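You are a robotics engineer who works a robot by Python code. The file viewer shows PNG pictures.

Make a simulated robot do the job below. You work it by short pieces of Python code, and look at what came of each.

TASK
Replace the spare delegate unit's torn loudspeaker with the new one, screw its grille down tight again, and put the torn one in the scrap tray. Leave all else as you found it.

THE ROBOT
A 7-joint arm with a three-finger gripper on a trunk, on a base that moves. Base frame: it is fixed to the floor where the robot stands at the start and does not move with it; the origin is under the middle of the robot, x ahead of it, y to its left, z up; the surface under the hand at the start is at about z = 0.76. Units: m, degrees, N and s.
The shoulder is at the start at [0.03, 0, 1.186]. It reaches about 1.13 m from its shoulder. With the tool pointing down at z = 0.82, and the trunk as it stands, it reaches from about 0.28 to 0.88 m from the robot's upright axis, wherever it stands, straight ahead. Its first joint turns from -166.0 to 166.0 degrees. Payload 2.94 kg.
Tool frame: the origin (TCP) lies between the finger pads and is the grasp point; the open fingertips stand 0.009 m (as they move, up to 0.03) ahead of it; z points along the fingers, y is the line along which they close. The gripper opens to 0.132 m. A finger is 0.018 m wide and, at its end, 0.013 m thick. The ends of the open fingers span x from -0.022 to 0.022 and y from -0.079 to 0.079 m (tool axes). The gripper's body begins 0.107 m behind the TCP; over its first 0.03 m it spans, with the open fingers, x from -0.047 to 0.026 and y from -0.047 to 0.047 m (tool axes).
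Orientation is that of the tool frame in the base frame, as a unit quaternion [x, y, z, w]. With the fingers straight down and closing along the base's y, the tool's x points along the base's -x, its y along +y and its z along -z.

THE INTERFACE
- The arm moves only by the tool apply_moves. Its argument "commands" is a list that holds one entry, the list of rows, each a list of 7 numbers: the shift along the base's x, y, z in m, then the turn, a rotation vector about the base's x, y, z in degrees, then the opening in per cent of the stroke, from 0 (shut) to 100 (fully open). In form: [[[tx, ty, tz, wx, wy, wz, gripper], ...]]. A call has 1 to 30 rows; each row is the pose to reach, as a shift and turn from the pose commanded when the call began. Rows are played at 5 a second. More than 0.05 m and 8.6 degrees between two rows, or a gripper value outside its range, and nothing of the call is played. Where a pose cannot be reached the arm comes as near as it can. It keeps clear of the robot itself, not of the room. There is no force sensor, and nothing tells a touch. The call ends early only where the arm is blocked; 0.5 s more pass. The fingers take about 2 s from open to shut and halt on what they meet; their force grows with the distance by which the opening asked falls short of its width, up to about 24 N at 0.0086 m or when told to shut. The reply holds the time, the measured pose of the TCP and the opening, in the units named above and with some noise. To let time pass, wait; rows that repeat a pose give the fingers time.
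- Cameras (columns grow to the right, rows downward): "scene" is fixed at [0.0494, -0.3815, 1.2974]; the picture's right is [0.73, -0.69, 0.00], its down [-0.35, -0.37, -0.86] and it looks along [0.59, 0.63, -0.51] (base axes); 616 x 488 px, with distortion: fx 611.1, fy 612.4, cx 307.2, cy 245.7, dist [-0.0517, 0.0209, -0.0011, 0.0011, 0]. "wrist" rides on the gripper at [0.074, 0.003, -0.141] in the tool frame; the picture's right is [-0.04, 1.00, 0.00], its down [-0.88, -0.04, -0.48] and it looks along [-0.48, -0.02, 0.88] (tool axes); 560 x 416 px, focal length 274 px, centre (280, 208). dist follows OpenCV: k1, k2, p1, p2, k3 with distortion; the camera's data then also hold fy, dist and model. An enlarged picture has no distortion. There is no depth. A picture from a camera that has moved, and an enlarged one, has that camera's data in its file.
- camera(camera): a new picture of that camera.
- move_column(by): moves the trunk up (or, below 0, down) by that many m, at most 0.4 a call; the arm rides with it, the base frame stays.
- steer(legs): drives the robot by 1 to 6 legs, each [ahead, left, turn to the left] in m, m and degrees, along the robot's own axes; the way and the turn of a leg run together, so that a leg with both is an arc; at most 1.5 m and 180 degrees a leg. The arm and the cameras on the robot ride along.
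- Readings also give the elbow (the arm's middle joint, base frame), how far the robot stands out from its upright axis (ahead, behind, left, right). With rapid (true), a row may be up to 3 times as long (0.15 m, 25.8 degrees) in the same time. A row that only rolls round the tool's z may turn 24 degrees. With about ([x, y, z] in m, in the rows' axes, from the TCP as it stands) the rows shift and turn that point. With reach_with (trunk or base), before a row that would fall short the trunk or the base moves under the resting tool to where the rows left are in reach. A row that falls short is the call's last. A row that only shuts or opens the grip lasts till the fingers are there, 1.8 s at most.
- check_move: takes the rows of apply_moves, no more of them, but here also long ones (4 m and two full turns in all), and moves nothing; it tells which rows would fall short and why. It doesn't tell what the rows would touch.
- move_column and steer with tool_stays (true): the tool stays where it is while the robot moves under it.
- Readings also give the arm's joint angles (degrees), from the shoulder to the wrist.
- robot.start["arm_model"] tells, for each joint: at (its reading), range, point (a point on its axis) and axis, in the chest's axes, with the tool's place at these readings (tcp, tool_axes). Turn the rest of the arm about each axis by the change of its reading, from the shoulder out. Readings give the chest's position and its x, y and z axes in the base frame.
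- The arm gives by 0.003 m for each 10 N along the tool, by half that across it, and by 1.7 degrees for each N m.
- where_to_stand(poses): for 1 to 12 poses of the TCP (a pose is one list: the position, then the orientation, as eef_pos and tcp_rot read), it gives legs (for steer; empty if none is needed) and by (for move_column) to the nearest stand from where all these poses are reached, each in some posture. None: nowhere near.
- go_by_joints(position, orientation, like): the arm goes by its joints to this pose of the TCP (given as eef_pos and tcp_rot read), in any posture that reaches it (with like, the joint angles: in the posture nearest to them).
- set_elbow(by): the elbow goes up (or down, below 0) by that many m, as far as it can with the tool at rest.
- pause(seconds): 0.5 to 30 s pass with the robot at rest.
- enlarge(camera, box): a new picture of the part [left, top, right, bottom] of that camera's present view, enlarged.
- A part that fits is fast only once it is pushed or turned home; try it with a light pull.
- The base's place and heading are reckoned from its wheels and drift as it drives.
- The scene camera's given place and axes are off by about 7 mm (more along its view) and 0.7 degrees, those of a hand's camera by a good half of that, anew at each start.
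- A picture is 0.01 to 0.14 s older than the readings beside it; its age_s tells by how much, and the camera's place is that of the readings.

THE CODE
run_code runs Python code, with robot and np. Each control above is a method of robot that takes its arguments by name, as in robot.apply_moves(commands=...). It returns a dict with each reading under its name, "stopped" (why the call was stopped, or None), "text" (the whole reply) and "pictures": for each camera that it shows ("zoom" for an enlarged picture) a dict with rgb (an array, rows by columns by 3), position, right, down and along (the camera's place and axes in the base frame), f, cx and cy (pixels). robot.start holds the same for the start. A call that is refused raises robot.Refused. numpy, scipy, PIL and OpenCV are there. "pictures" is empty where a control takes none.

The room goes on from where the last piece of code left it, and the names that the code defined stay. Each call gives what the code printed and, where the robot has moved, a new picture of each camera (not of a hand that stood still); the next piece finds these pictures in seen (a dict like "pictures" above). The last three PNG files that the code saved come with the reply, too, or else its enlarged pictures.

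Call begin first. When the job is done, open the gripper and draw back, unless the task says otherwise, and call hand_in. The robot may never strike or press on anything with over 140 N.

Request:
begin()

```text
The code runs in /workdir/runs/start0.
t: 0.0
eef_pos: [0.4603, -0.0059, 1.0382]
tcp_rot: [0.0, 1.0, -0.001, -0.001]
opening: 0.1321
joint angles: [0.9, -1.5, 26.6, 114.3, 0.0, 40.5, -0.9]
elbow: [0.1557, -0.0006, 1.5946]
trunk travel left (down, up): [-0.25, 0.29]
robot x, y, heading: [-0.0, -0.0005, -0.1]
stands out: [0.514, 0.27, 0.287, 0.27]
chest position: [0.0041, 0.001, 1.185]
chest axes: [[1.0, 0.0, -0.0033], [0.0, 1.0, -0.0009], [0.0033, 0.0009, 1.0]]
at 0 s; pictures: scene, wrist
```

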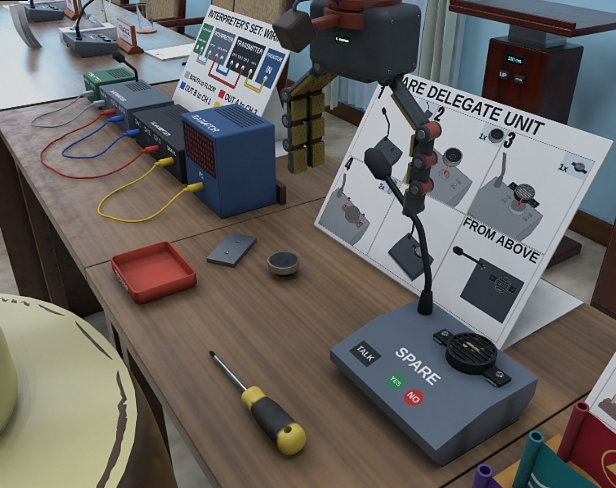

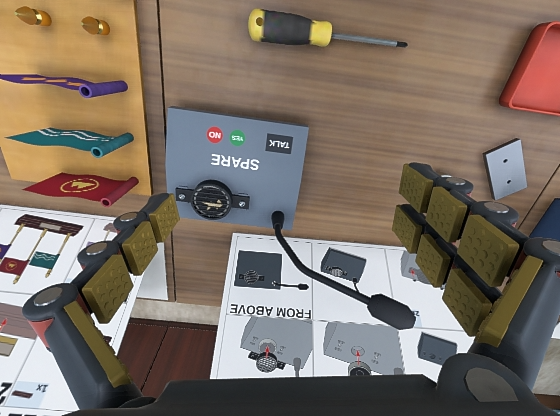

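```python
print(robot.start.keys())
for k,v in robot.start.items():
    if k not in ('pictures',): print(k, v)
for c,p in robot.start['pictures'].items():
    print(c,{k:v for k,v in p.items() if k!='rgb'})
from PIL import Image
r=robot.enlarge(camera='scene', box=[310,60,616,350])
Image.fromarray(r['pictures']['zoom']['rgb']).save('a.png')
print(r['text'])
print({k:v for k,v in r['pictures']['zoom'].items() if k!='rgb'}, r['pictures']['zoom']['rgb'].shape)
r=robot.enlarge(camera='scene', box=[420,310,530,400])
Image.fromarray(r['pictures']['zoom']['rgb']).save('b.png')
r=robot.enlarge(camera='wrist', box=[165,165,265,240])
Image.fromarray(r['pictures']['zoom']['rgb']).save('c.png')
```

```text
dict_keys(['stopped', 'text', 't', 'eef_pos', 'tcp_rot', 'opening', 'joint angles', 'elbow', 'trunk travel left (down, up)', 'robot x, y, heading', 'stands out', 'chest position', 'chest axes', 'pictures', 'arm_model'])
stopped None
text t: 0.0
eef_pos: [0.4603, -0.0059, 1.0382]
tcp_rot: [0.0, 1.0, -0.001, -0.001]
opening: 0.1321
joint angles: [0.9, -1.5, 26.6, 114.3, 0.0, 40.5, -0.9]
elbow: [0.1557, -0.0006, 1.5946]
trunk travel left (down, up): [-0.25, 0.29]
robot x, y, heading: [-0.0, -0.0005, -0.1]
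stands out: [0.514, 0.27, 0.287, 0.27]
chest position: [0.0041, 0.001, 1.185]
chest axes: [[1.0, 0.0, -0.0033], [0.0, 1.0, -0.0009], [0.0033, 0.0009, 1.0]]
t 0.0
eef_pos [0.4603, -0.0059, 1.0382]
tcp_rot [0.0, 1.0, -0.001, -0.001]
opening 0.1321
joint angles [0.9, -1.5, 26.6, 114.3, 0.0, 40.5, -0.9]
elbow [0.1557, -0.0006, 1.5946]
trunk travel left (down, up) [-0.25, 0.29]
robot x, y, heading [-0.0, -0.0005, -0.1]
stands out [0.514, 0.27, 0.287, 0.27]
chest position [0.0041, 0.001, 1.185]
chest axes [[1.0, 0.0, -0.0033], [0.0, 1.0, -0.0009], [0.0033, 0.0009, 1.0]]
arm_model {'at': [0.88, -1.53, 26.57, 114.33, 0.0, 40.51, -0.89], 'range': [[-164.0, 164.0], [-84.0, 118.0], [-26.0, 95.0], [2.0, 147.0], [-164.0, 164.0], [-115.0, 115.0], [-172.0, 172.0]], 'point': [[0.0266, -0.0009, -0.1768], [0.026, -0.0011, 0.0012], [0.0193, -0.0012, 0.2247], [0.1509, -0.0034, 0.4101], [0.2688, -0.0052, 0.3373], [0.4522, -0.0078, 0.1249], [0.4526, -0.0077, 0.0549]], 'axis': [[0.0033, 0.0009, -1.0], [0.0154, 0.9999, 0.001], [0.0154, 0.9999, 0.001], [0.0154, 0.9999, 0.001], [0.6537, -0.0093, -0.7567], [0.0154, 0.9999, 0.001], [0.0055, 0.0009, -1.0]], 'slides': [False, False, False, False, False, False, False], 'tcp': [0.4537, -0.0075, -0.1431], 'tool_axes': [[-1.0, -0.0001, -0.0055], [-0.0001, 1.0, 0.0009], [0.0055, 0.0009, -1.0]]}
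scene {'position': array([ 0.0494, -0.3815,  1.2974]), 'right': array([ 0.7274, -0.6863,  0.    ]), 'down': array([-0.3508, -0.3719, -0.8594]), 'along': array([ 0.5898,  0.6251, -0.5113]), 'f': 611.1, 'cx': 307.2, 'cy': 245.7, 'fy': 612.4, 'dist': array([-0.0517,  0.0209, -0.0011,  0.0011,  0.    ]), 'model': 'radial', 'age_s': 0.03}
wrist {'position': array([ 0.3872, -0.0015,  1.1787]), 'right': array([ 4.340e-02,  9.991e-01, -5.000e-04]), 'down': array([ 0.8788, -0.0379,  0.4756]), 'along': array([ 0.4751, -0.0211, -0.8796]), 'f': 274.3, 'cx': 280.0, 'cy': 208.0, 'age_s': 0.039}
1.66 times; it has an f, cx and cy of its own
{'position': array([ 0.0494, -0.3815,  1.2974]), 'right': array([ 0.7274, -0.6863,  0.    ]), 'down': array([-0.3508, -0.3719, -0.8594]), 'along': array([ 0.5898,  0.6251, -0.5113]), 'f': 1016.2, 'cx': 92.7, 'cy': 311.9, 'age_s': 0.03} (488, 616, 3)
at 0 s; pictures: a.png, b.png, c.png
```

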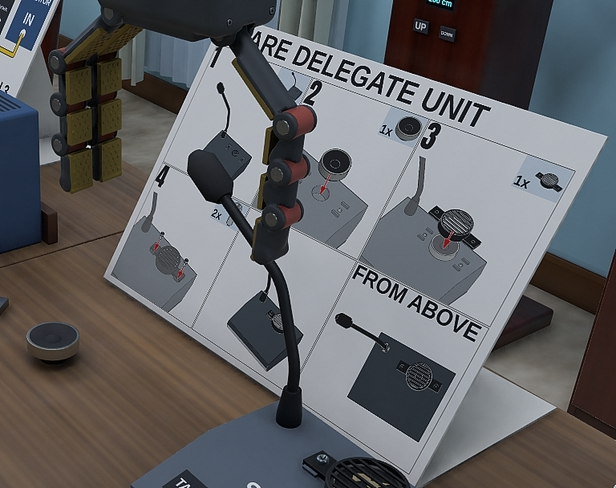

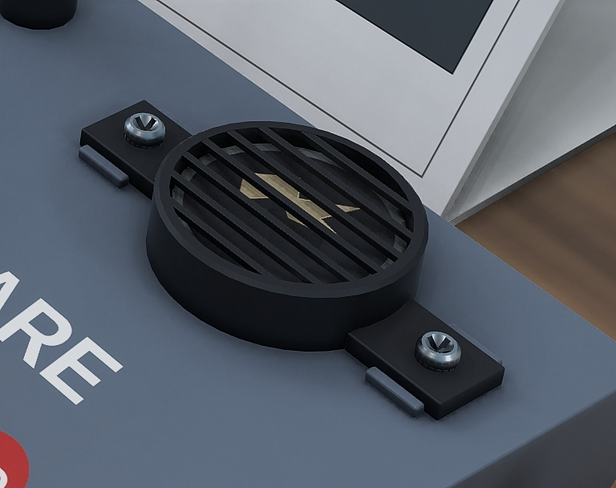

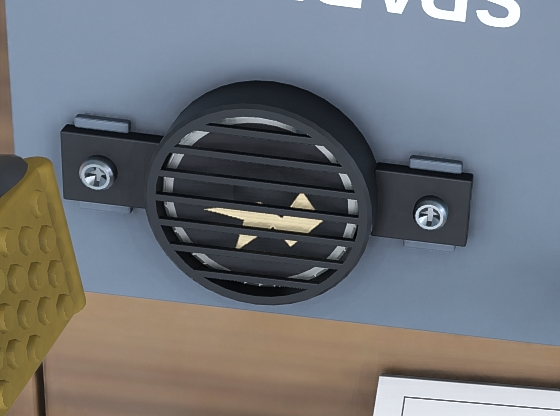

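```python
def zoom(cam, box, name=None):
    r=robot.enlarge(camera=cam, box=box)
    p=r['pictures']['zoom']
    if name: Image.fromarray(p['rgb']).save(name)
    return p
z1=zoom('scene',[195,215,315,305],'a.png')
z2=zoom('scene',[195,335,325,465],'b.png')
z3=zoom('wrist',[240,0,420,70],'c.png')
```

```text
at 0 s; pictures: a.png, b.png, c.png
```

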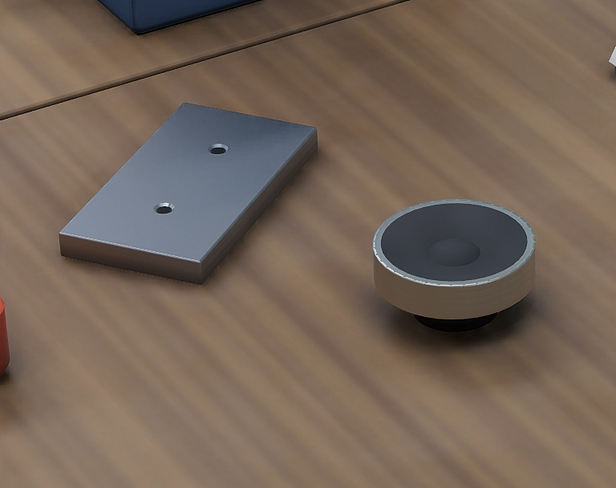

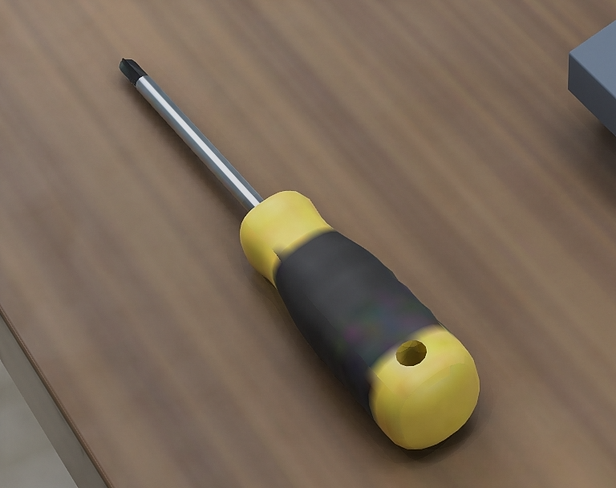

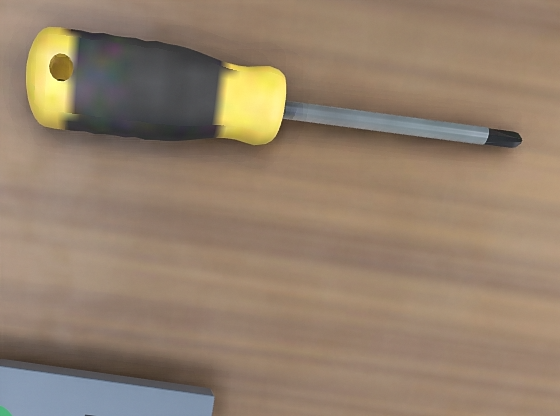

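```python
zoom('scene',[320,150,430,260],'a.png')
zoom('scene',[420,100,600,240],'b.png')
zoom('wrist',[210,230,470,400],'c.png');
```

```text
at 0 s; pictures: a.png, b.png, c.png
```

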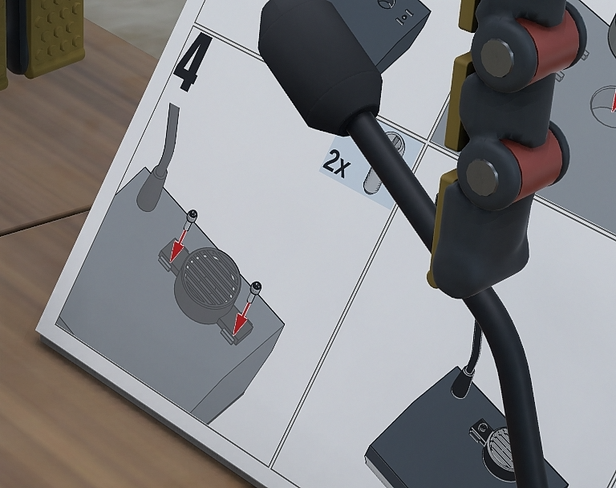

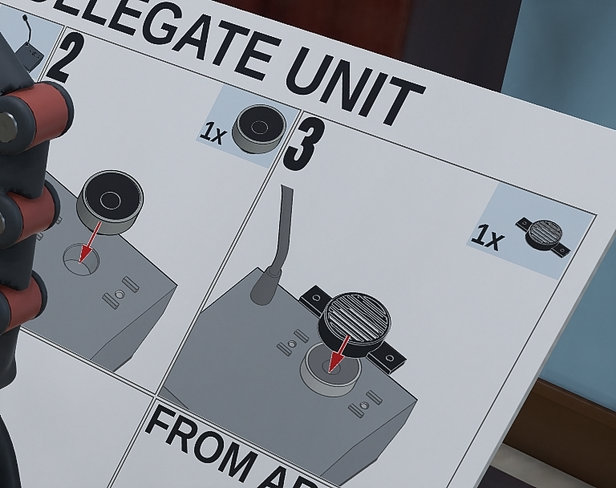

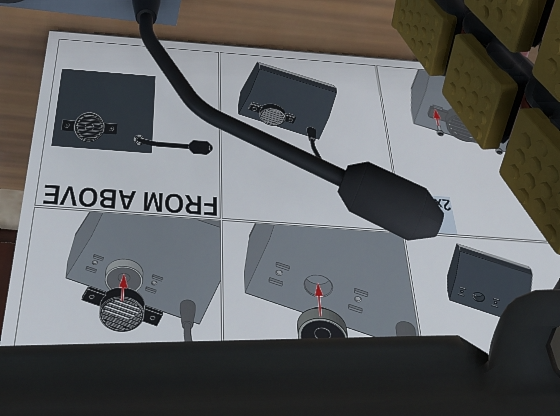

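```python
import time, cv2
from scipy.spatial.transform import Rotation as Rot
from scipy.optimize import least_squares
np.set_printoptions(precision=4, suppress=True, linewidth=150)
def ray(p,u,v):
    fx=p['f']; fy=p.get('fy',fx)
    if 'dist' in p and p['dist'] is not None:
        K=np.array([[fx,0,p['cx']],[0,fy,p['cy']],[0,0,1.]])
        xy=cv2.undistortPoints(np.array([[[u,v]]],float),K,np.array(p['dist'],float))[0,0]
    else: xy=np.array([(u-p['cx'])/fx,(v-p['cy'])/fy])
    d=xy[0]*np.array(p['right'])+xy[1]*np.array(p['down'])+np.array(p['along'])
    return np.array(p['position'],float), d/np.linalg.norm(d)
def proj(p,X):
    X=np.atleast_2d(X)-np.array(p['position'])
    x=X@p['right']/(X@p['along']); y=X@p['down']/(X@p['along'])
    if 'dist' in p and p['dist'] is not None:
        k1,k2,p1,p2,k3=p['dist']; r2=x*x+y*y; s=1+k1*r2+k2*r2*r2+k3*r2**3
        x,y=x*s+2*p1*x*y+p2*(r2+2*x*x), y*s+p1*(r2+2*y*y)+2*p2*x*y
    return np.stack([p['cx']+p['f']*x,p['cy']+p.get('fy',p['f'])*y],1)
def tri(rays):
    A=np.zeros((3,3)); b=np.zeros(3)
    for o,d in rays:
        M=np.eye(3)-np.outer(d,d); A+=M; b+=M@o
    X=np.linalg.solve(A,b)
    return X, [round(float(np.linalg.norm(np.cross(X-o,d))),4) for o,d in rays]
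def onz(p,u,v,z):
    o,d=ray(p,u,v); return o+d*(z-o[2])/d[2]
S0=robot.start['pictures']['scene']; W0=robot.start['pictures']['wrist']
pts={'screwL':((445.5,333),(242,202.5)),'screwR':((499,374.5),(181.5,196)),'tip':((210,352),(407,45)),'hole':((286,430),(259.5,21.5)),
'michead':((378,163),(392,312)),'micbase':((426,308),(278,219)),'yes':((396,381),(238,137)),'no':((413,397),(214,135)),'talk':((366,353),(279,144)),
'cornerFL':((331,349),(308,127)),'cornerFR':((437,451),(168,108)),'plh1':((238,243),(507,177)),'plh2':((227,254.5),(504,159))}
for k,(a,b) in pts.items(): print(k,*tri([ray(S0,*a),ray(W0,*b)]))
for k,a in {'spk':(283,260),'tray':(154,270),'edge1':(86,267),'edge2':(215,487),'card1':(315,226),'card2':(505,352)}.items(): print(k,onz(S0,*a,0.76))
```

```text
screwL [ 0.5731 -0.0681  0.8211] [0.0045, 0.0045]
screwR [ 0.5577 -0.1542  0.8206] [0.0032, 0.0032]
tip [0.3798 0.1608 0.7655] [0.0033, 0.0033]
hole [ 0.3488 -0.0262  0.7897] [0.003, 0.003]
michead [0.6374 0.1082 0.9715] [0.0041, 0.0041]
micbase [ 0.6058 -0.0158  0.8151] [0.0031, 0.0031]
yes [ 0.4819 -0.0665  0.8009] [0.0047, 0.0047]
no [ 0.4762 -0.0977  0.8021] [0.0031, 0.0031]
talk [ 0.4933 -0.0101  0.8018] [0.0041, 0.0041]
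cornerFL [0.4731 0.0304 0.7954] [0.0042, 0.0042]
cornerFR [ 0.4409 -0.1572  0.7913] [0.0041, 0.0041]
plh1 [0.5639 0.3376 0.7829] [0.0043, 0.0043]
plh2 [0.537  0.3313 0.7743] [0.0032, 0.0032]
spk [0.6085 0.2694 0.76  ]
tray [0.4362 0.3898 0.76  ]
edge1 [0.3591 0.4743 0.76  ]
edge2 [ 0.2629 -0.0152  0.76  ]
card1 [0.7276 0.3166 0.76  ]
card2 [ 0.6711 -0.1081  0.76  ]
at 0 s; pictures: none, as the robot has not moved
```

```python
L=[]
for i in range(8):
    r=robot.pause(seconds=0.5); L.append(list(r['eef_pos'])+list(r['tcp_rot'])+[r['opening']]+list(r['joint angles']))
L=np.array(L); print(L); print(L.mean(0)); print(L.std(0))
print(r['text'])
for i in range(4):
    r=robot.camera(camera='wrist'); p=r['pictures']['wrist']; print({k:v for k,v in p.items() if k!='rgb'}); 
print(r.keys(), r['text'])
```

```text
[[  0.4606  -0.0059   1.0378   0.       1.      -0.001   -0.001    0.1321   0.8     -1.5     26.6    114.3     -0.1     40.6     -0.8   ]
 [  0.4604  -0.0062   1.0381   0.       1.      -0.001   -0.001    0.1321   0.9     -1.5     26.6    114.3     -0.1     40.6     -0.8   ]
 [  0.4604  -0.0062   1.0381   0.       1.      -0.001   -0.001    0.1321   0.9     -1.5     26.6    114.3     -0.1     40.6     -0.8   ]
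 [  0.4604  -0.0062   1.0381   0.       1.      -0.001   -0.001    0.1321   0.9     -1.5     26.6    114.3     -0.1     40.6     -0.8   ]
 [  0.4604  -0.0062   1.0381   0.       1.      -0.001   -0.001    0.1321   0.9     -1.5     26.6    114.3     -0.1     40.6     -0.8   ]
 [  0.4604  -0.0062   1.0381   0.       1.      -0.001   -0.001    0.1321   0.9     -1.5     26.6    114.3     -0.1     40.6     -0.8   ]
 [  0.4604  -0.0062   1.0381   0.       1.      -0.001   -0.001    0.1321   0.9     -1.5     26.6    114.3     -0.1     40.6     -0.8   ]
 [  0.4604  -0.0062   1.0381   0.       1.      -0.001   -0.001    0.1321   0.9     -1.5     26.6    114.3     -0.1     40.6     -0.8   ]]
[  0.4604  -0.0062   1.0381   0.       1.      -0.001   -0.001    0.1321   0.8875  -1.5     26.6    114.3     -0.1     40.6     -0.8   ]
[0.0001 0.0001 0.0001 0.     0.     0.     0.     0.     0.0331 0.     0.     0.     0.     0.     0.    ]
t: 4.1
eef_pos: [0.4604, -0.0062, 1.0381]
tcp_rot: [0.0, 1.0, -0.001, -0.001]
opening: 0.1321
joint angles: [0.9, -1.5, 26.6, 114.3, -0.1, 40.6, -0.8]
elbow: [0.1569, -0.0029, 1.5948]
trunk travel left (down, up): [-0.25, 0.29]
robot x, y, heading: [-0.0, -0.0005, -0.1]
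stands out: [0.514, 0.27, 0.287, 0.27]
chest position: [0.0041, 0.001, 1.185]
chest axes: [[1.0, 0.0, -0.0034], [0.0, 1.0, -0.0009], [0.0034, 0.0009, 1.0]]
{'position': array([ 0.3874, -0.0017,  1.1787]), 'right': array([ 0.0433,  0.9991, -0.0015]), 'down': array([ 0.8793, -0.0374,  0.4747]), 'along': array([ 0.4742, -0.0219, -0.8801]), 'f': 274.3, 'cx': 280.0, 'cy': 208.0, 'age_s': 0.036}
{'position': array([ 0.3874, -0.0017,  1.1787]), 'right': array([ 0.0433,  0.9991, -0.0015]), 'down': array([ 0.8793, -0.0374,  0.4747]), 'along': array([ 0.4742, -0.0219, -0.8801]), 'f': 274.3, 'cx': 280.0, 'cy': 208.0, 'age_s': 0.036}
{'position': array([ 0.3874, -0.0017,  1.1787]), 'right': array([ 0.0433,  0.9991, -0.0015]), 'down': array([ 0.8793, -0.0374,  0.4747]), 'along': array([ 0.4742, -0.0219, -0.8801]), 'f': 274.3, 'cx': 280.0, 'cy': 208.0, 'age_s': 0.036}
{'position': array([ 0.3874, -0.0017,  1.1787]), 'right': array([ 0.0433,  0.9991, -0.0015]), 'down': array([ 0.8793, -0.0374,  0.4747]), 'along': array([ 0.4742, -0.0219, -0.8801]), 'f': 274.3, 'cx': 280.0, 'cy': 208.0, 'age_s': 0.036}
dict_keys(['stopped', 'text', 'taken', 'pictures']) taken
at 4 s; pictures: scene, wrist
```

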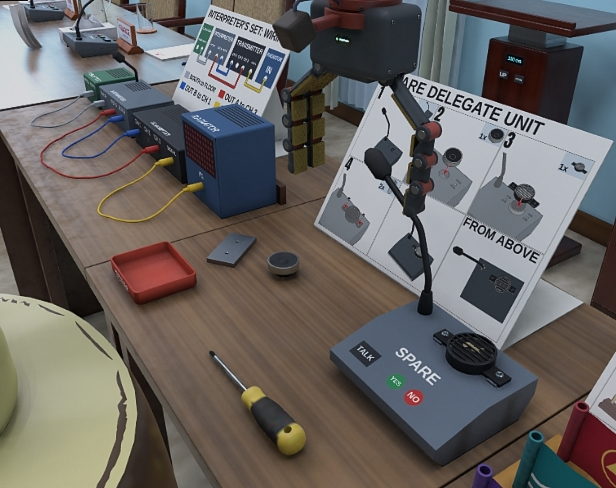

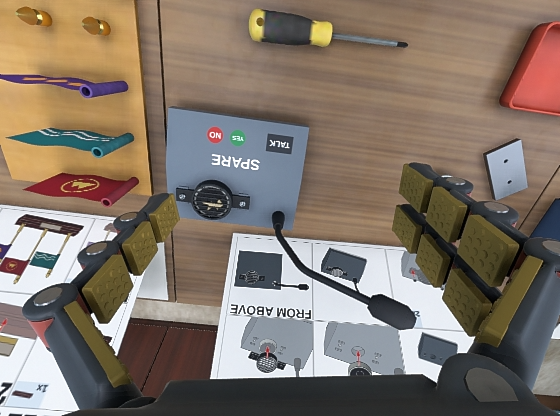

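```python
import pickle, os
RD=np.array([[-1,0,0],[0,1,0],[0,0,-1.]])   # fingers down
ST={'p':np.array([0.4604,-0.0061,1.0381]),'R':Rot.from_quat([0,1,-0.001,-0.001]).as_matrix(),'g':100.,'last':None}
def Rz(a): return Rot.from_euler('z',a,degrees=True).as_matrix()
def Ry(a): return Rot.from_euler('y',a,degrees=True).as_matrix()
def Rx(a): return Rot.from_euler('x',a,degrees=True).as_matrix()
def Rv(ax,a): ax=np.array(ax,float); return Rot.from_rotvec(ax/np.linalg.norm(ax)*np.radians(a)).as_matrix()
def rv(R): return np.degrees(Rot.from_matrix(R).as_rotvec())
def unit(v): v=np.array(v,float); return v/np.linalg.norm(v)
def meas(r=None):
    r=r or ST['last']; return np.array(r['eef_pos']), Rot.from_quat(r['tcp_rot']).as_matrix()
def play(poses, verbose=True, **kw):
    """poses: list of (p,R,g) absolute"""
    r=None
    for i in range(0,len(poses),30):
        ch=poses[i:i+30]
        rows=[list(map(float,p-ST['p']))+list(map(float,rv(R@ST['R'].T)))+[float(g)] for p,R,g in ch]
        r=robot.apply_moves(commands=[rows],**kw); ST['last']=r
        if r['stopped']:
            print('STOPPED',r['stopped']); print(r['text'])
            ST['p'],ST['R']=meas(r); ST['g']=ch[-1][2]
            return r
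        ST['p'],ST['R'],ST['g']=np.array(ch[-1][0],float),ch[-1][1].copy(),ch[-1][2]
    if verbose: rep()
    return r
def rep():
    r=ST['last']; p,R=meas(r)
    print('t',r['t'],'pos',p,'err mm',np.round((p-ST['p'])*1000,1),'rot err',np.round(rv(R@ST['R'].T),2),'open',r['opening'],'q',r['joint angles'])
def seg(p0,R0,p1,R1,g,step=0.03,astep=7.):
    w=rv(R1@R0.T); n=int(max(1,np.ceil(np.linalg.norm(p1-p0)/step),np.ceil(np.linalg.norm(w)/astep)))
    return [(p0+(p1-p0)*k/n, Rot.from_rotvec(np.radians(w)*k/n).as_matrix()@R0, g) for k in range(1,n+1)]
def goto(p=None,R=None,g=None,step=0.03,astep=7.,hold=0,verbose=True):
    p=ST['p'] if p is None else np.array(p,float); R=ST['R'] if R is None else R; g=ST['g'] if g is None else g
    P=seg(ST['p'],ST['R'],p,R,g,step,astep); P+=[P[-1]]*hold
    return play(P,verbose)
def grip(g,hold=1): return play([(ST['p'],ST['R'],g)]*hold)
def check(p,R,g=None):
    r=robot.check_move(commands=[[list(map(float,np.array(p)-ST['p']))+list(map(float,rv(R@ST['R'].T)))+[ST['g']]]]); return r['text']
def mosaic(cam='wrist',k=3,box=None):
    Wd,Hd=(560,416) if cam=='wrist' else (616,488)
    base=robot.camera(camera=cam)['pictures'][cam]
    f=base['f']*k; cx=(base['cx']+.5)*k-.5; cy=(base['cy']+.5)*k-.5
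    out=np.zeros((Hd*k,Wd*k,3),np.uint8); tiles=[]
    for i in range(k):
        for j in range(k):
            b=[int(Wd*j/k),int(Hd*i/k),int(np.ceil(Wd*(j+1)/k)),int(np.ceil(Hd*(i+1)/k))]
            p=robot.enlarge(camera=cam,box=b)['pictures']['zoom']; tiles.append(p)
            s=f/p['f']; M=np.array([[s,0,cx-s*p['cx']],[0,s,cy-s*p['cy']]])
            im=cv2.warpAffine(p['rgb'],M,(Wd*k,Hd*k),flags=cv2.INTER_LINEAR,borderMode=cv2.BORDER_REPLICATE)
            m=cv2.warpAffine(np.ones(p['rgb'].shape[:2],np.uint8),M,(Wd*k,Hd*k),flags=cv2.INTER_NEAREST)>0
            out[m]=im[m]
    d={kk:base[kk] for kk in ('position','right','down','along')}; d.update(f=f,cx=cx,cy=cy,rgb=out,tiles=tiles)
    return d
ST['last']=robot.pause(seconds=0.5)
t0=time.time(); V=[]
def view():
    m=mosaic(); m['tcp'],m['R']=meas(); m['cmd']=(ST['p'].copy(),ST['R'].copy()); V.append(m); return m
m=view(); print(time.time()-t0)
print([(p['f'],p['cx'],p['cy']) for p in m['tiles']])
Image.fromarray(m['rgb']).save('a.png')
```

```text
12.959206104278564
[(820.9, 838.0, 622.5), (817.1, 280.0, 619.6), (820.9, -278.0, 622.5), (815.1, 832.0, 208.0), (815.1, 280.0, 208.0), (815.1, -272.0, 208.0), (820.9, 838.0, -206.5), (817.1, 280.0, -203.6), (820.9, -278.0, -206.5)]
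at 5 s; pictures: scene, wrist, a.png
```

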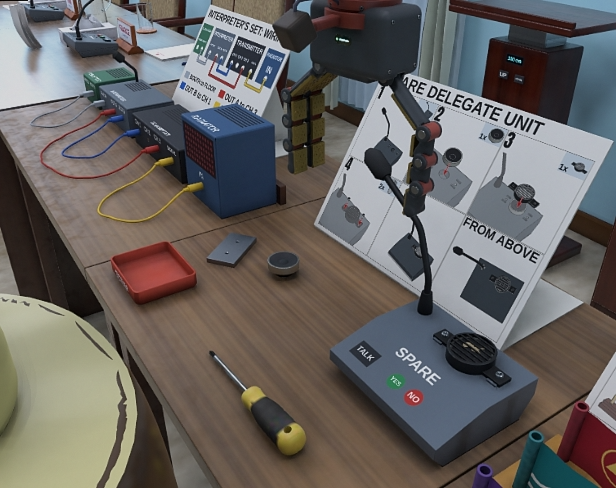

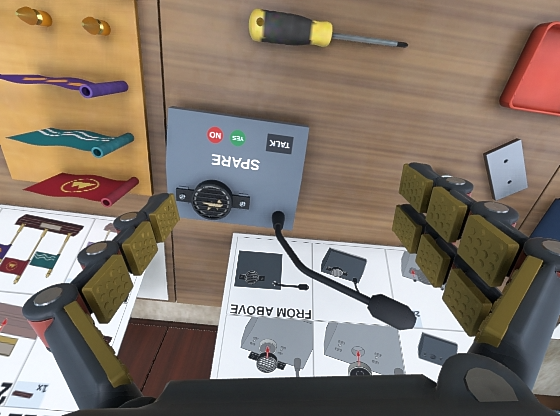

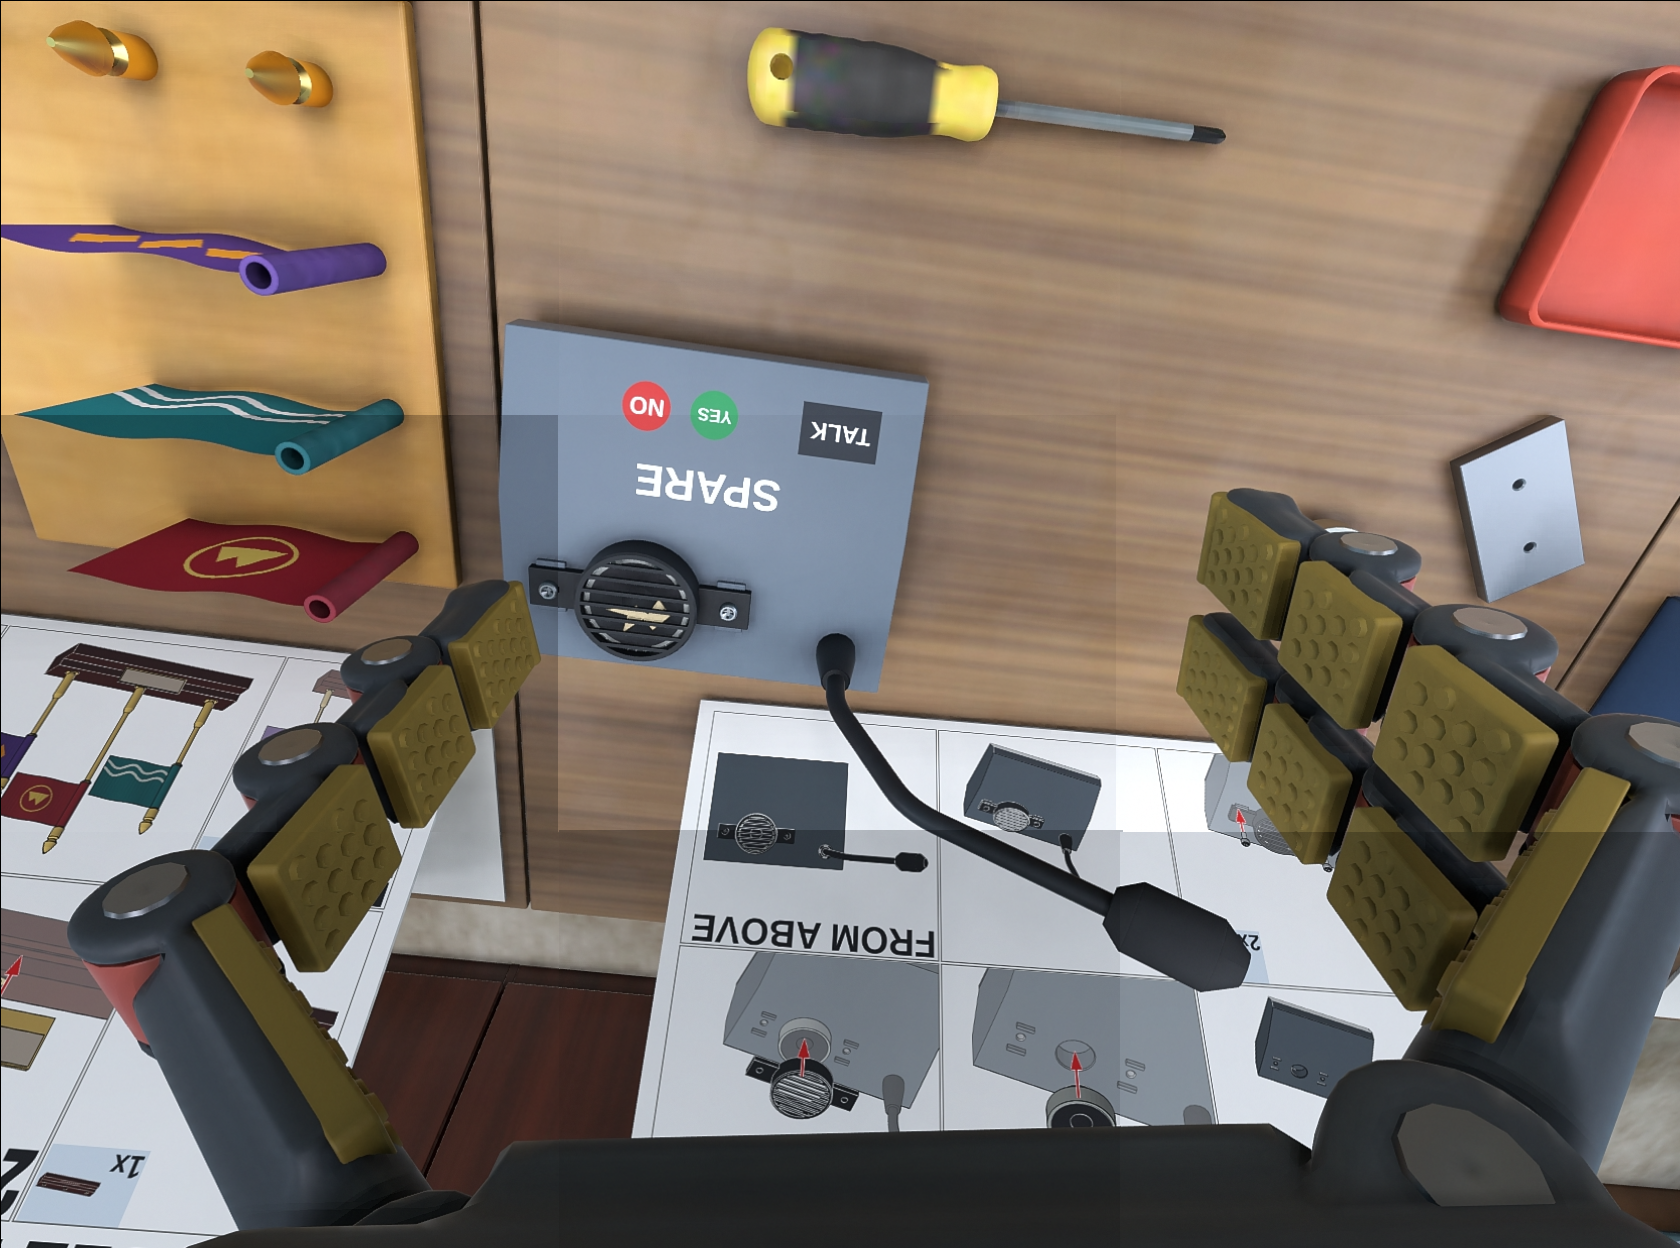

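```python
poses=[([0.46,0.10,1.05],RD),([0.44,0.12,1.05],Rz(-40)@RD),([0.46,-0.10,1.08],Rz(35)@RD),([0.42,0.0,1.05],Ry(20)@RD)]
for p,R in poses: print(check(p,R))
for p,R in poses[:2]:
    goto(p,R); robot.pause(seconds=0.5); m=view()
Image.fromarray(V[1]['rgb']).resize((1120,832)).save('a.png');Image.fromarray(V[2]['rgb']).resize((1120,832)).save('b.png')
```

```text
every row is in reach
every row is in reach
every row is in reach
every row is in reach
t 6.5 pos [0.4605 0.0994 1.0505] err mm [ 0.5 -0.6  0.5] rot err [-0.11  0.11 -0.  ] open 0.1321 q [-12.9, -1.3, 25.7, 112.7, 0.0, 42.8, 12.9]
t 8.6 pos [0.4407 0.1198 1.0513] err mm [ 0.7 -0.2  1.3] rot err [ 0.04  0.11 -0.09] open 0.1321 q [-16.1, -3.1, 26.2, 114.6, 0.3, 42.2, 56.0]
at 9 s; pictures: scene, wrist, a.png, b.png
```

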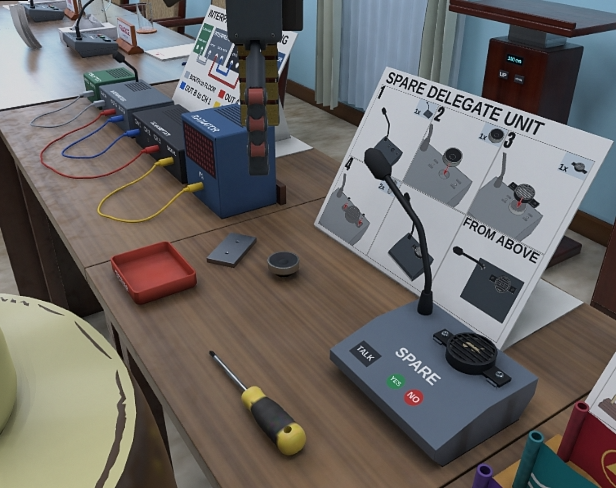

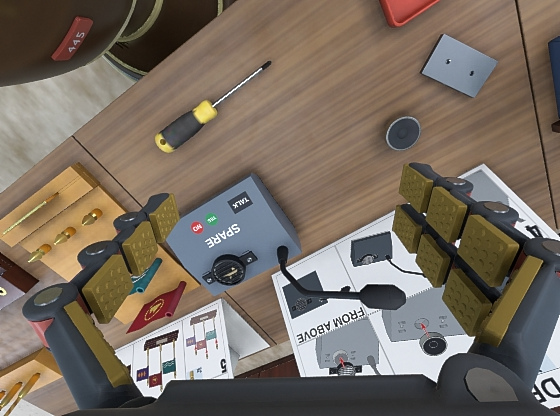

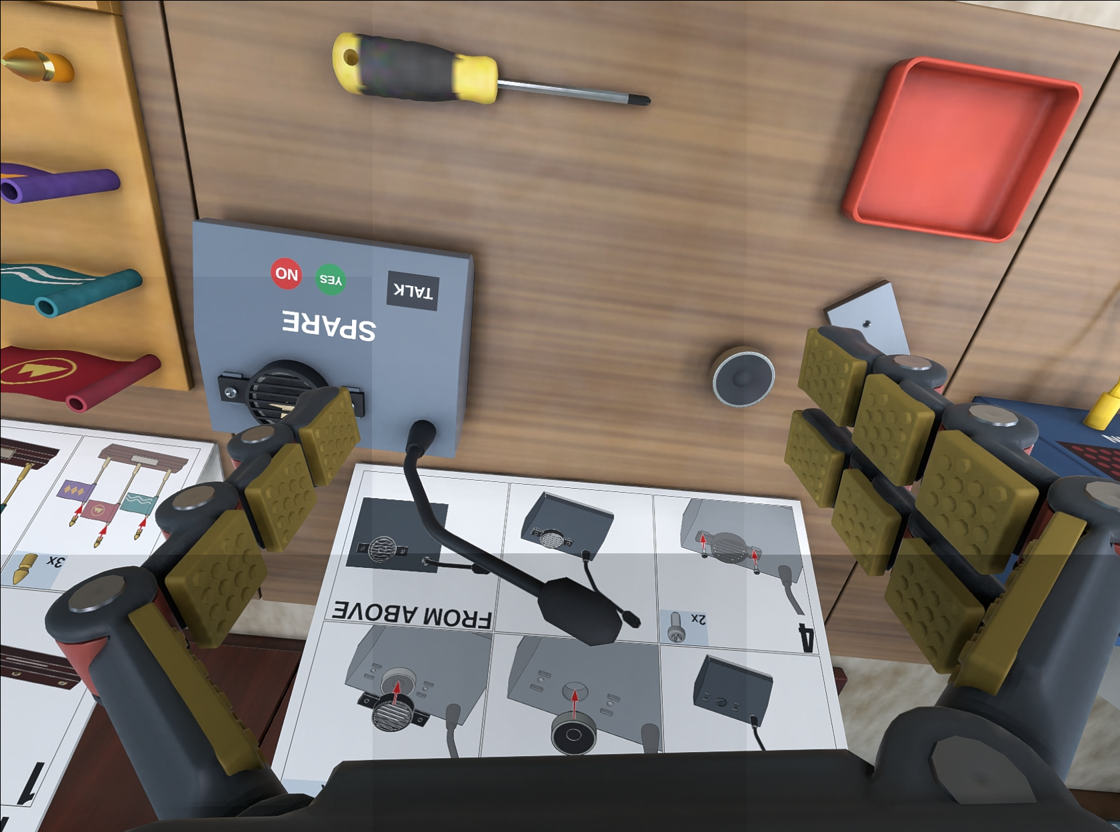

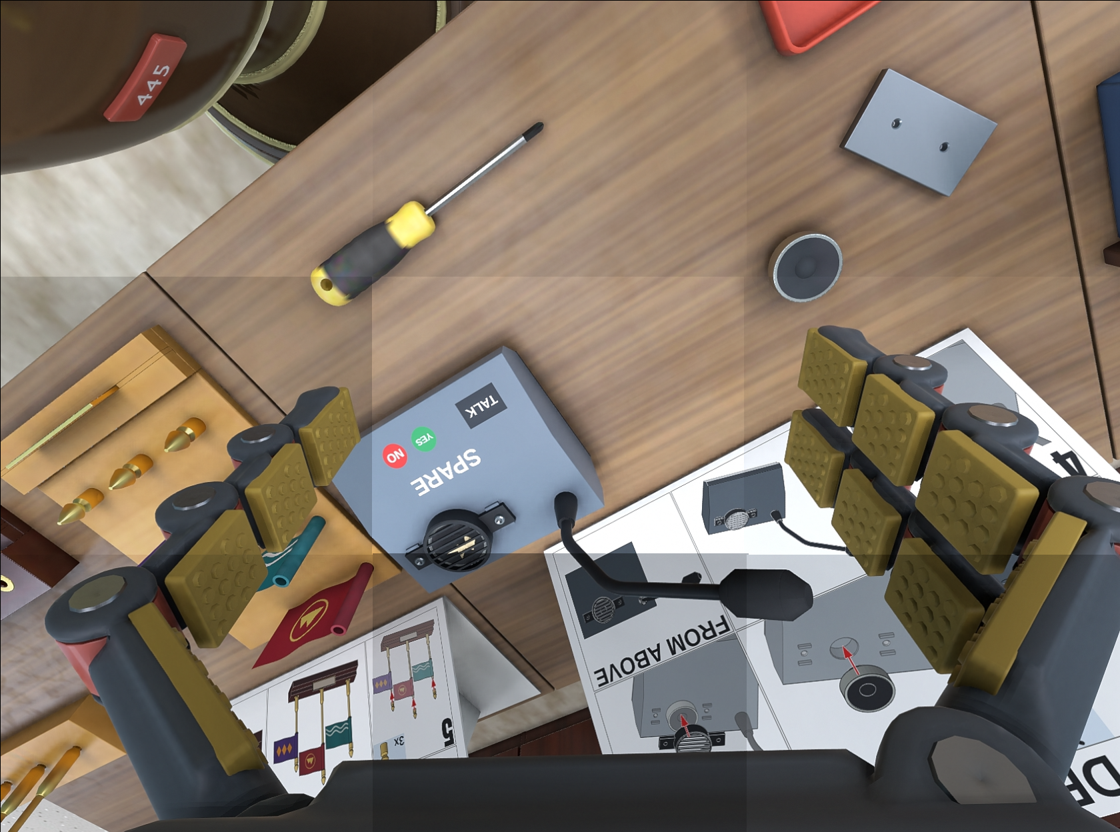

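```python
poses=[([0.46,0.05,1.06],Rz(-95)@RD),([0.48,0.05,1.07],Rz(-150)@RD),([0.46,-0.10,1.08],Rz(35)@RD),([0.48,0.10,1.07],Rz(100)@RD)]
for p,R in poses:
    if np.linalg.norm(rv(R@ST['R'].T))>120: goto(R=Rz(-50)@RD)
    goto(p,R); robot.pause(seconds=0.5); m=view()
im=np.vstack([np.hstack([cv2.resize(V[i]['rgb'],(840,624),interpolation=cv2.INTER_AREA) for i in (3,4)]),np.hstack([cv2.resize(V[i]['rgb'],(840,624),interpolation=cv2.INTER_AREA) for i in (5,6)])])
Image.fromarray(im).save('a.png')
```

```text
t 11.1 pos [0.4597 0.0489 1.0619] err mm [-0.3 -1.1  1.9] rot err [ 0.08  0.08 -0.11] open 0.1321 q [-6.4, -3.3, 25.7, 113.6, 0.2, 43.7, 101.3]
t 13.5 pos [0.4799 0.0517 1.0711] err mm [-0.1  1.7  1.1] rot err [-0.17  0.19 -0.45] open 0.1321 q [-6.4, -1.3, 24.9, 110.3, -0.3, 46.1, 157.0]
t 17.3 pos [0.4796 0.0499 1.0712] err mm [-0.4 -0.1  1.2] rot err [ 0.1  -0.05 -0.05] open 0.1321 q [-6.1, -1.7, 25.3, 110.3, 0.2, 45.9, 56.1]
t 20.3 pos [ 0.4598 -0.1002  1.0806] err mm [-0.2 -0.2  0.6] rot err [ 0.18 -0.18  0.06] open 0.1321 q [13.5, -3.9, 25.3, 111.5, 0.4, 46.8, -48.9]
t 23.3 pos [0.4806 0.1004 1.0717] err mm [0.6 0.4 1.7] rot err [-0.09  0.07 -0.02] open 0.1321 q [-12.4, -0.9, 25.7, 108.5, 0.0, 46.5, -87.6]
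at 24 s; pictures: scene, wrist, a.png
```

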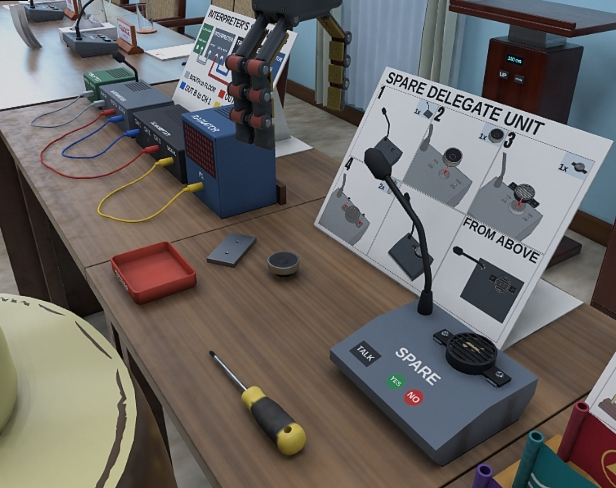

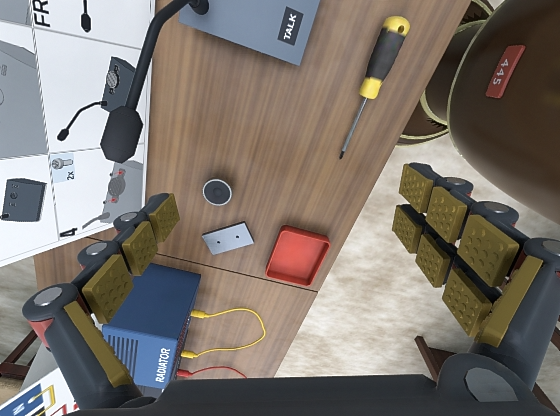

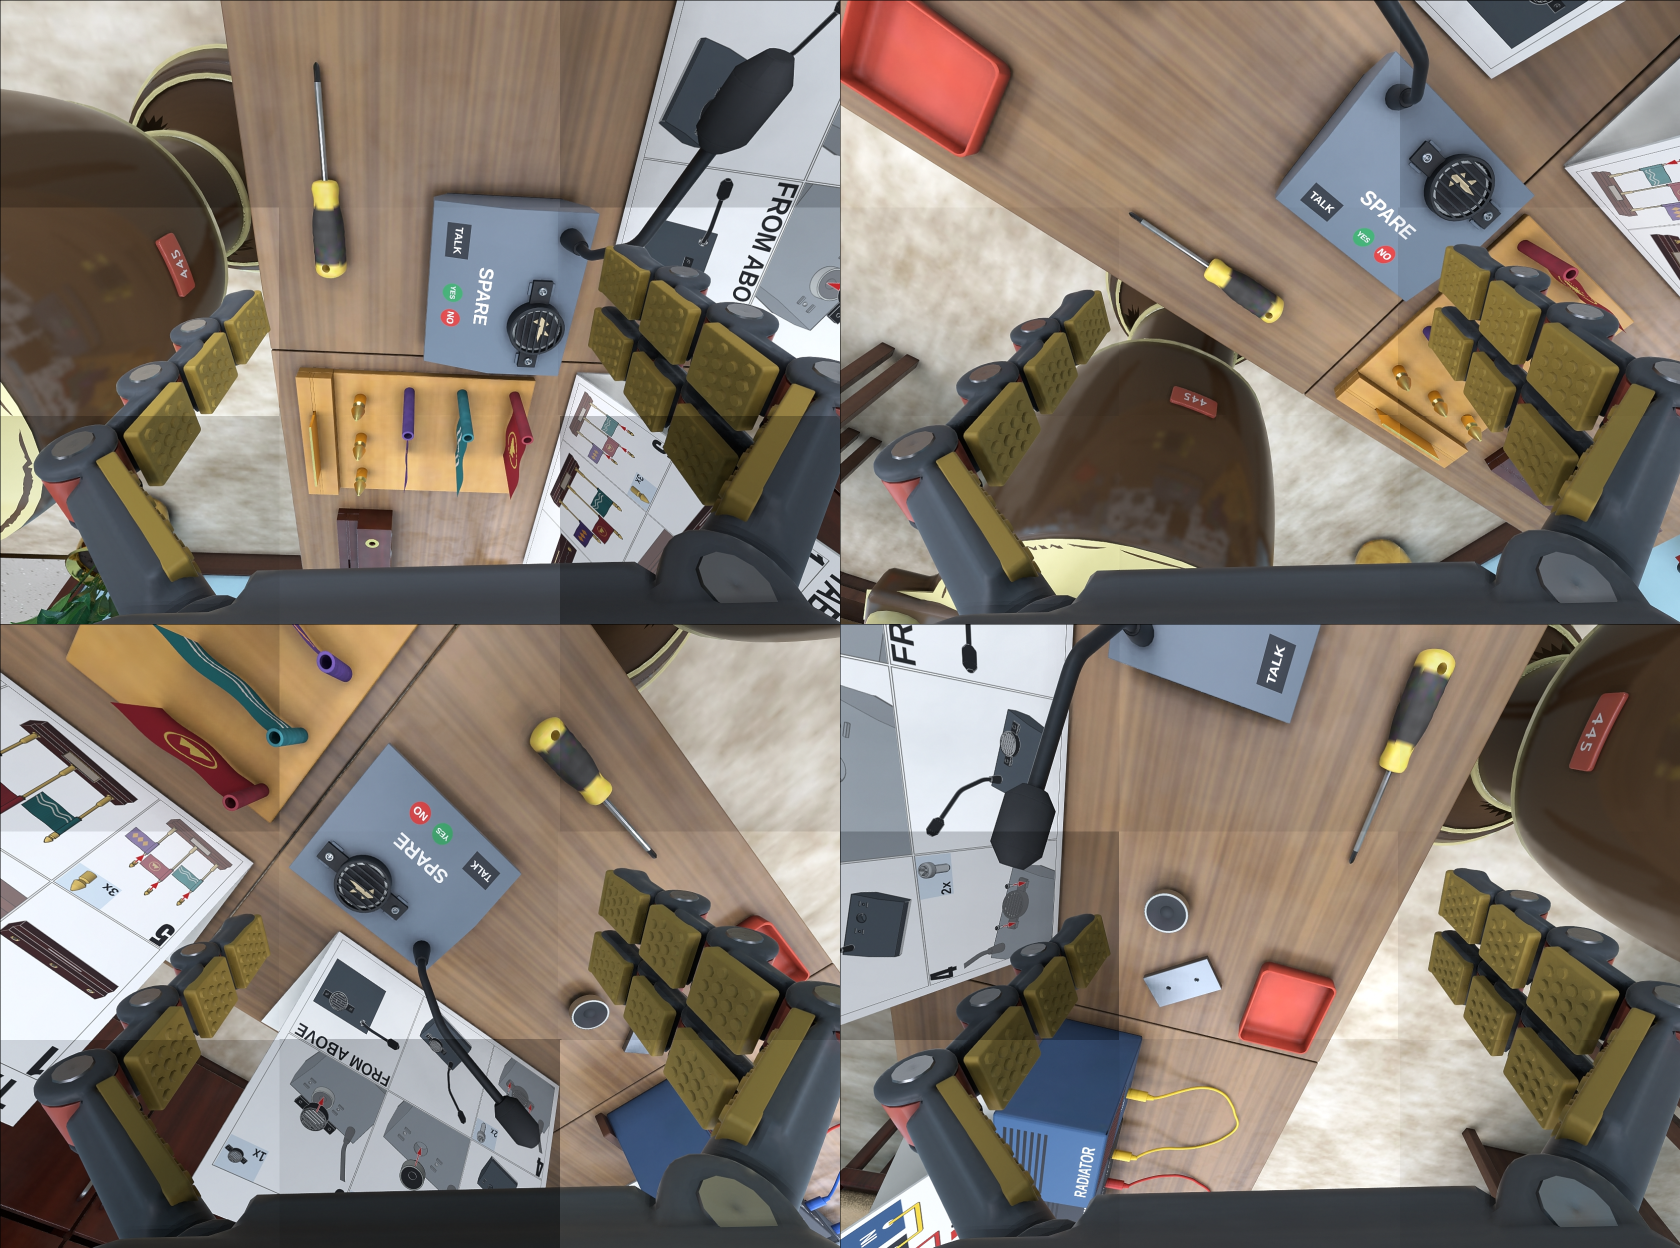

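```python
goto([0.46,0.08,1.07],Rz(20)@RD)
poses=[([0.50,0.02,1.05],Ry(25)@RD),([0.46,0.08,1.04],Rx(-25)@RD),([0.46,-0.02,1.05],Rx(25)@RD),([0.42,0.0,1.0],Ry(-20)@RD),([0.45,0.22,1.0],RD)]
for p,R in poses: print(check(p,R))
for p,R in poses:
    goto(p,R); robot.pause(seconds=0.5); m=view()
SM=mosaic('scene',3)
im=np.vstack([np.hstack([cv2.resize(V[i]['rgb'],(840,624),interpolation=cv2.INTER_AREA) for i in (7,8)]),np.hstack([cv2.resize(V[i]['rgb'],(840,624),interpolation=cv2.INTER_AREA) for i in (9,10)])])
Image.fromarray(im).save('a.png'); Image.fromarray(SM['rgb']).save('b.png')
```

```text
t 26.7 pos [0.4587 0.0798 1.0714] err mm [-1.3 -0.2  1.4] rot err [0.11 0.02 0.15] open 0.1321 q [-10.3, -4.2, 26.6, 111.9, 0.1, 45.6, -9.9]
every row is in reach
every row is in reach
every row is in reach
every row is in reach
every row is in reach
t 28.2 pos [0.5    0.0191 1.0518] err mm [ 0.  -0.9  1.8] rot err [ 0.31  0.07 -0.19] open 0.1321 q [-1.6, 17.6, 22.0, 92.6, 1.2, 72.6, 1.2]
t 30.9 pos [0.4586 0.0803 1.0415] err mm [-1.4  0.3  1.5] rot err [ 0.18 -0.17  0.27] open 0.1321 q [-24.2, 2.8, 29.5, 107.5, -28.3, 54.1, 43.6]
t 34.3 pos [ 0.459  -0.0217  1.0507] err mm [-1.  -1.7  0.7] rot err [-0.04 -0.02  0.11] open 0.1321 q [17.5, 0.0, 29.8, 109.9, 30.8, 52.5, -39.2]
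t 36.6 pos [0.4188 0.0004 0.9998] err mm [-1.2  0.4 -0.2] rot err [ 0.09 -0.04  0.13] open 0.1321 q [0.2, -9.6, 28.9, 134.8, 2.2, 5.8, -2.6]
t 39.3 pos [0.4494 0.2202 1.0014] err mm [-0.6  0.2  1.4] rot err [ 0.11 -0.46 -0.11] open 0.1321 q [-27.6, 8.6, 23.3, 111.5, -0.2, 36.1, 27.9]
at 40 s; pictures: scene, wrist, a.png, b.png
```

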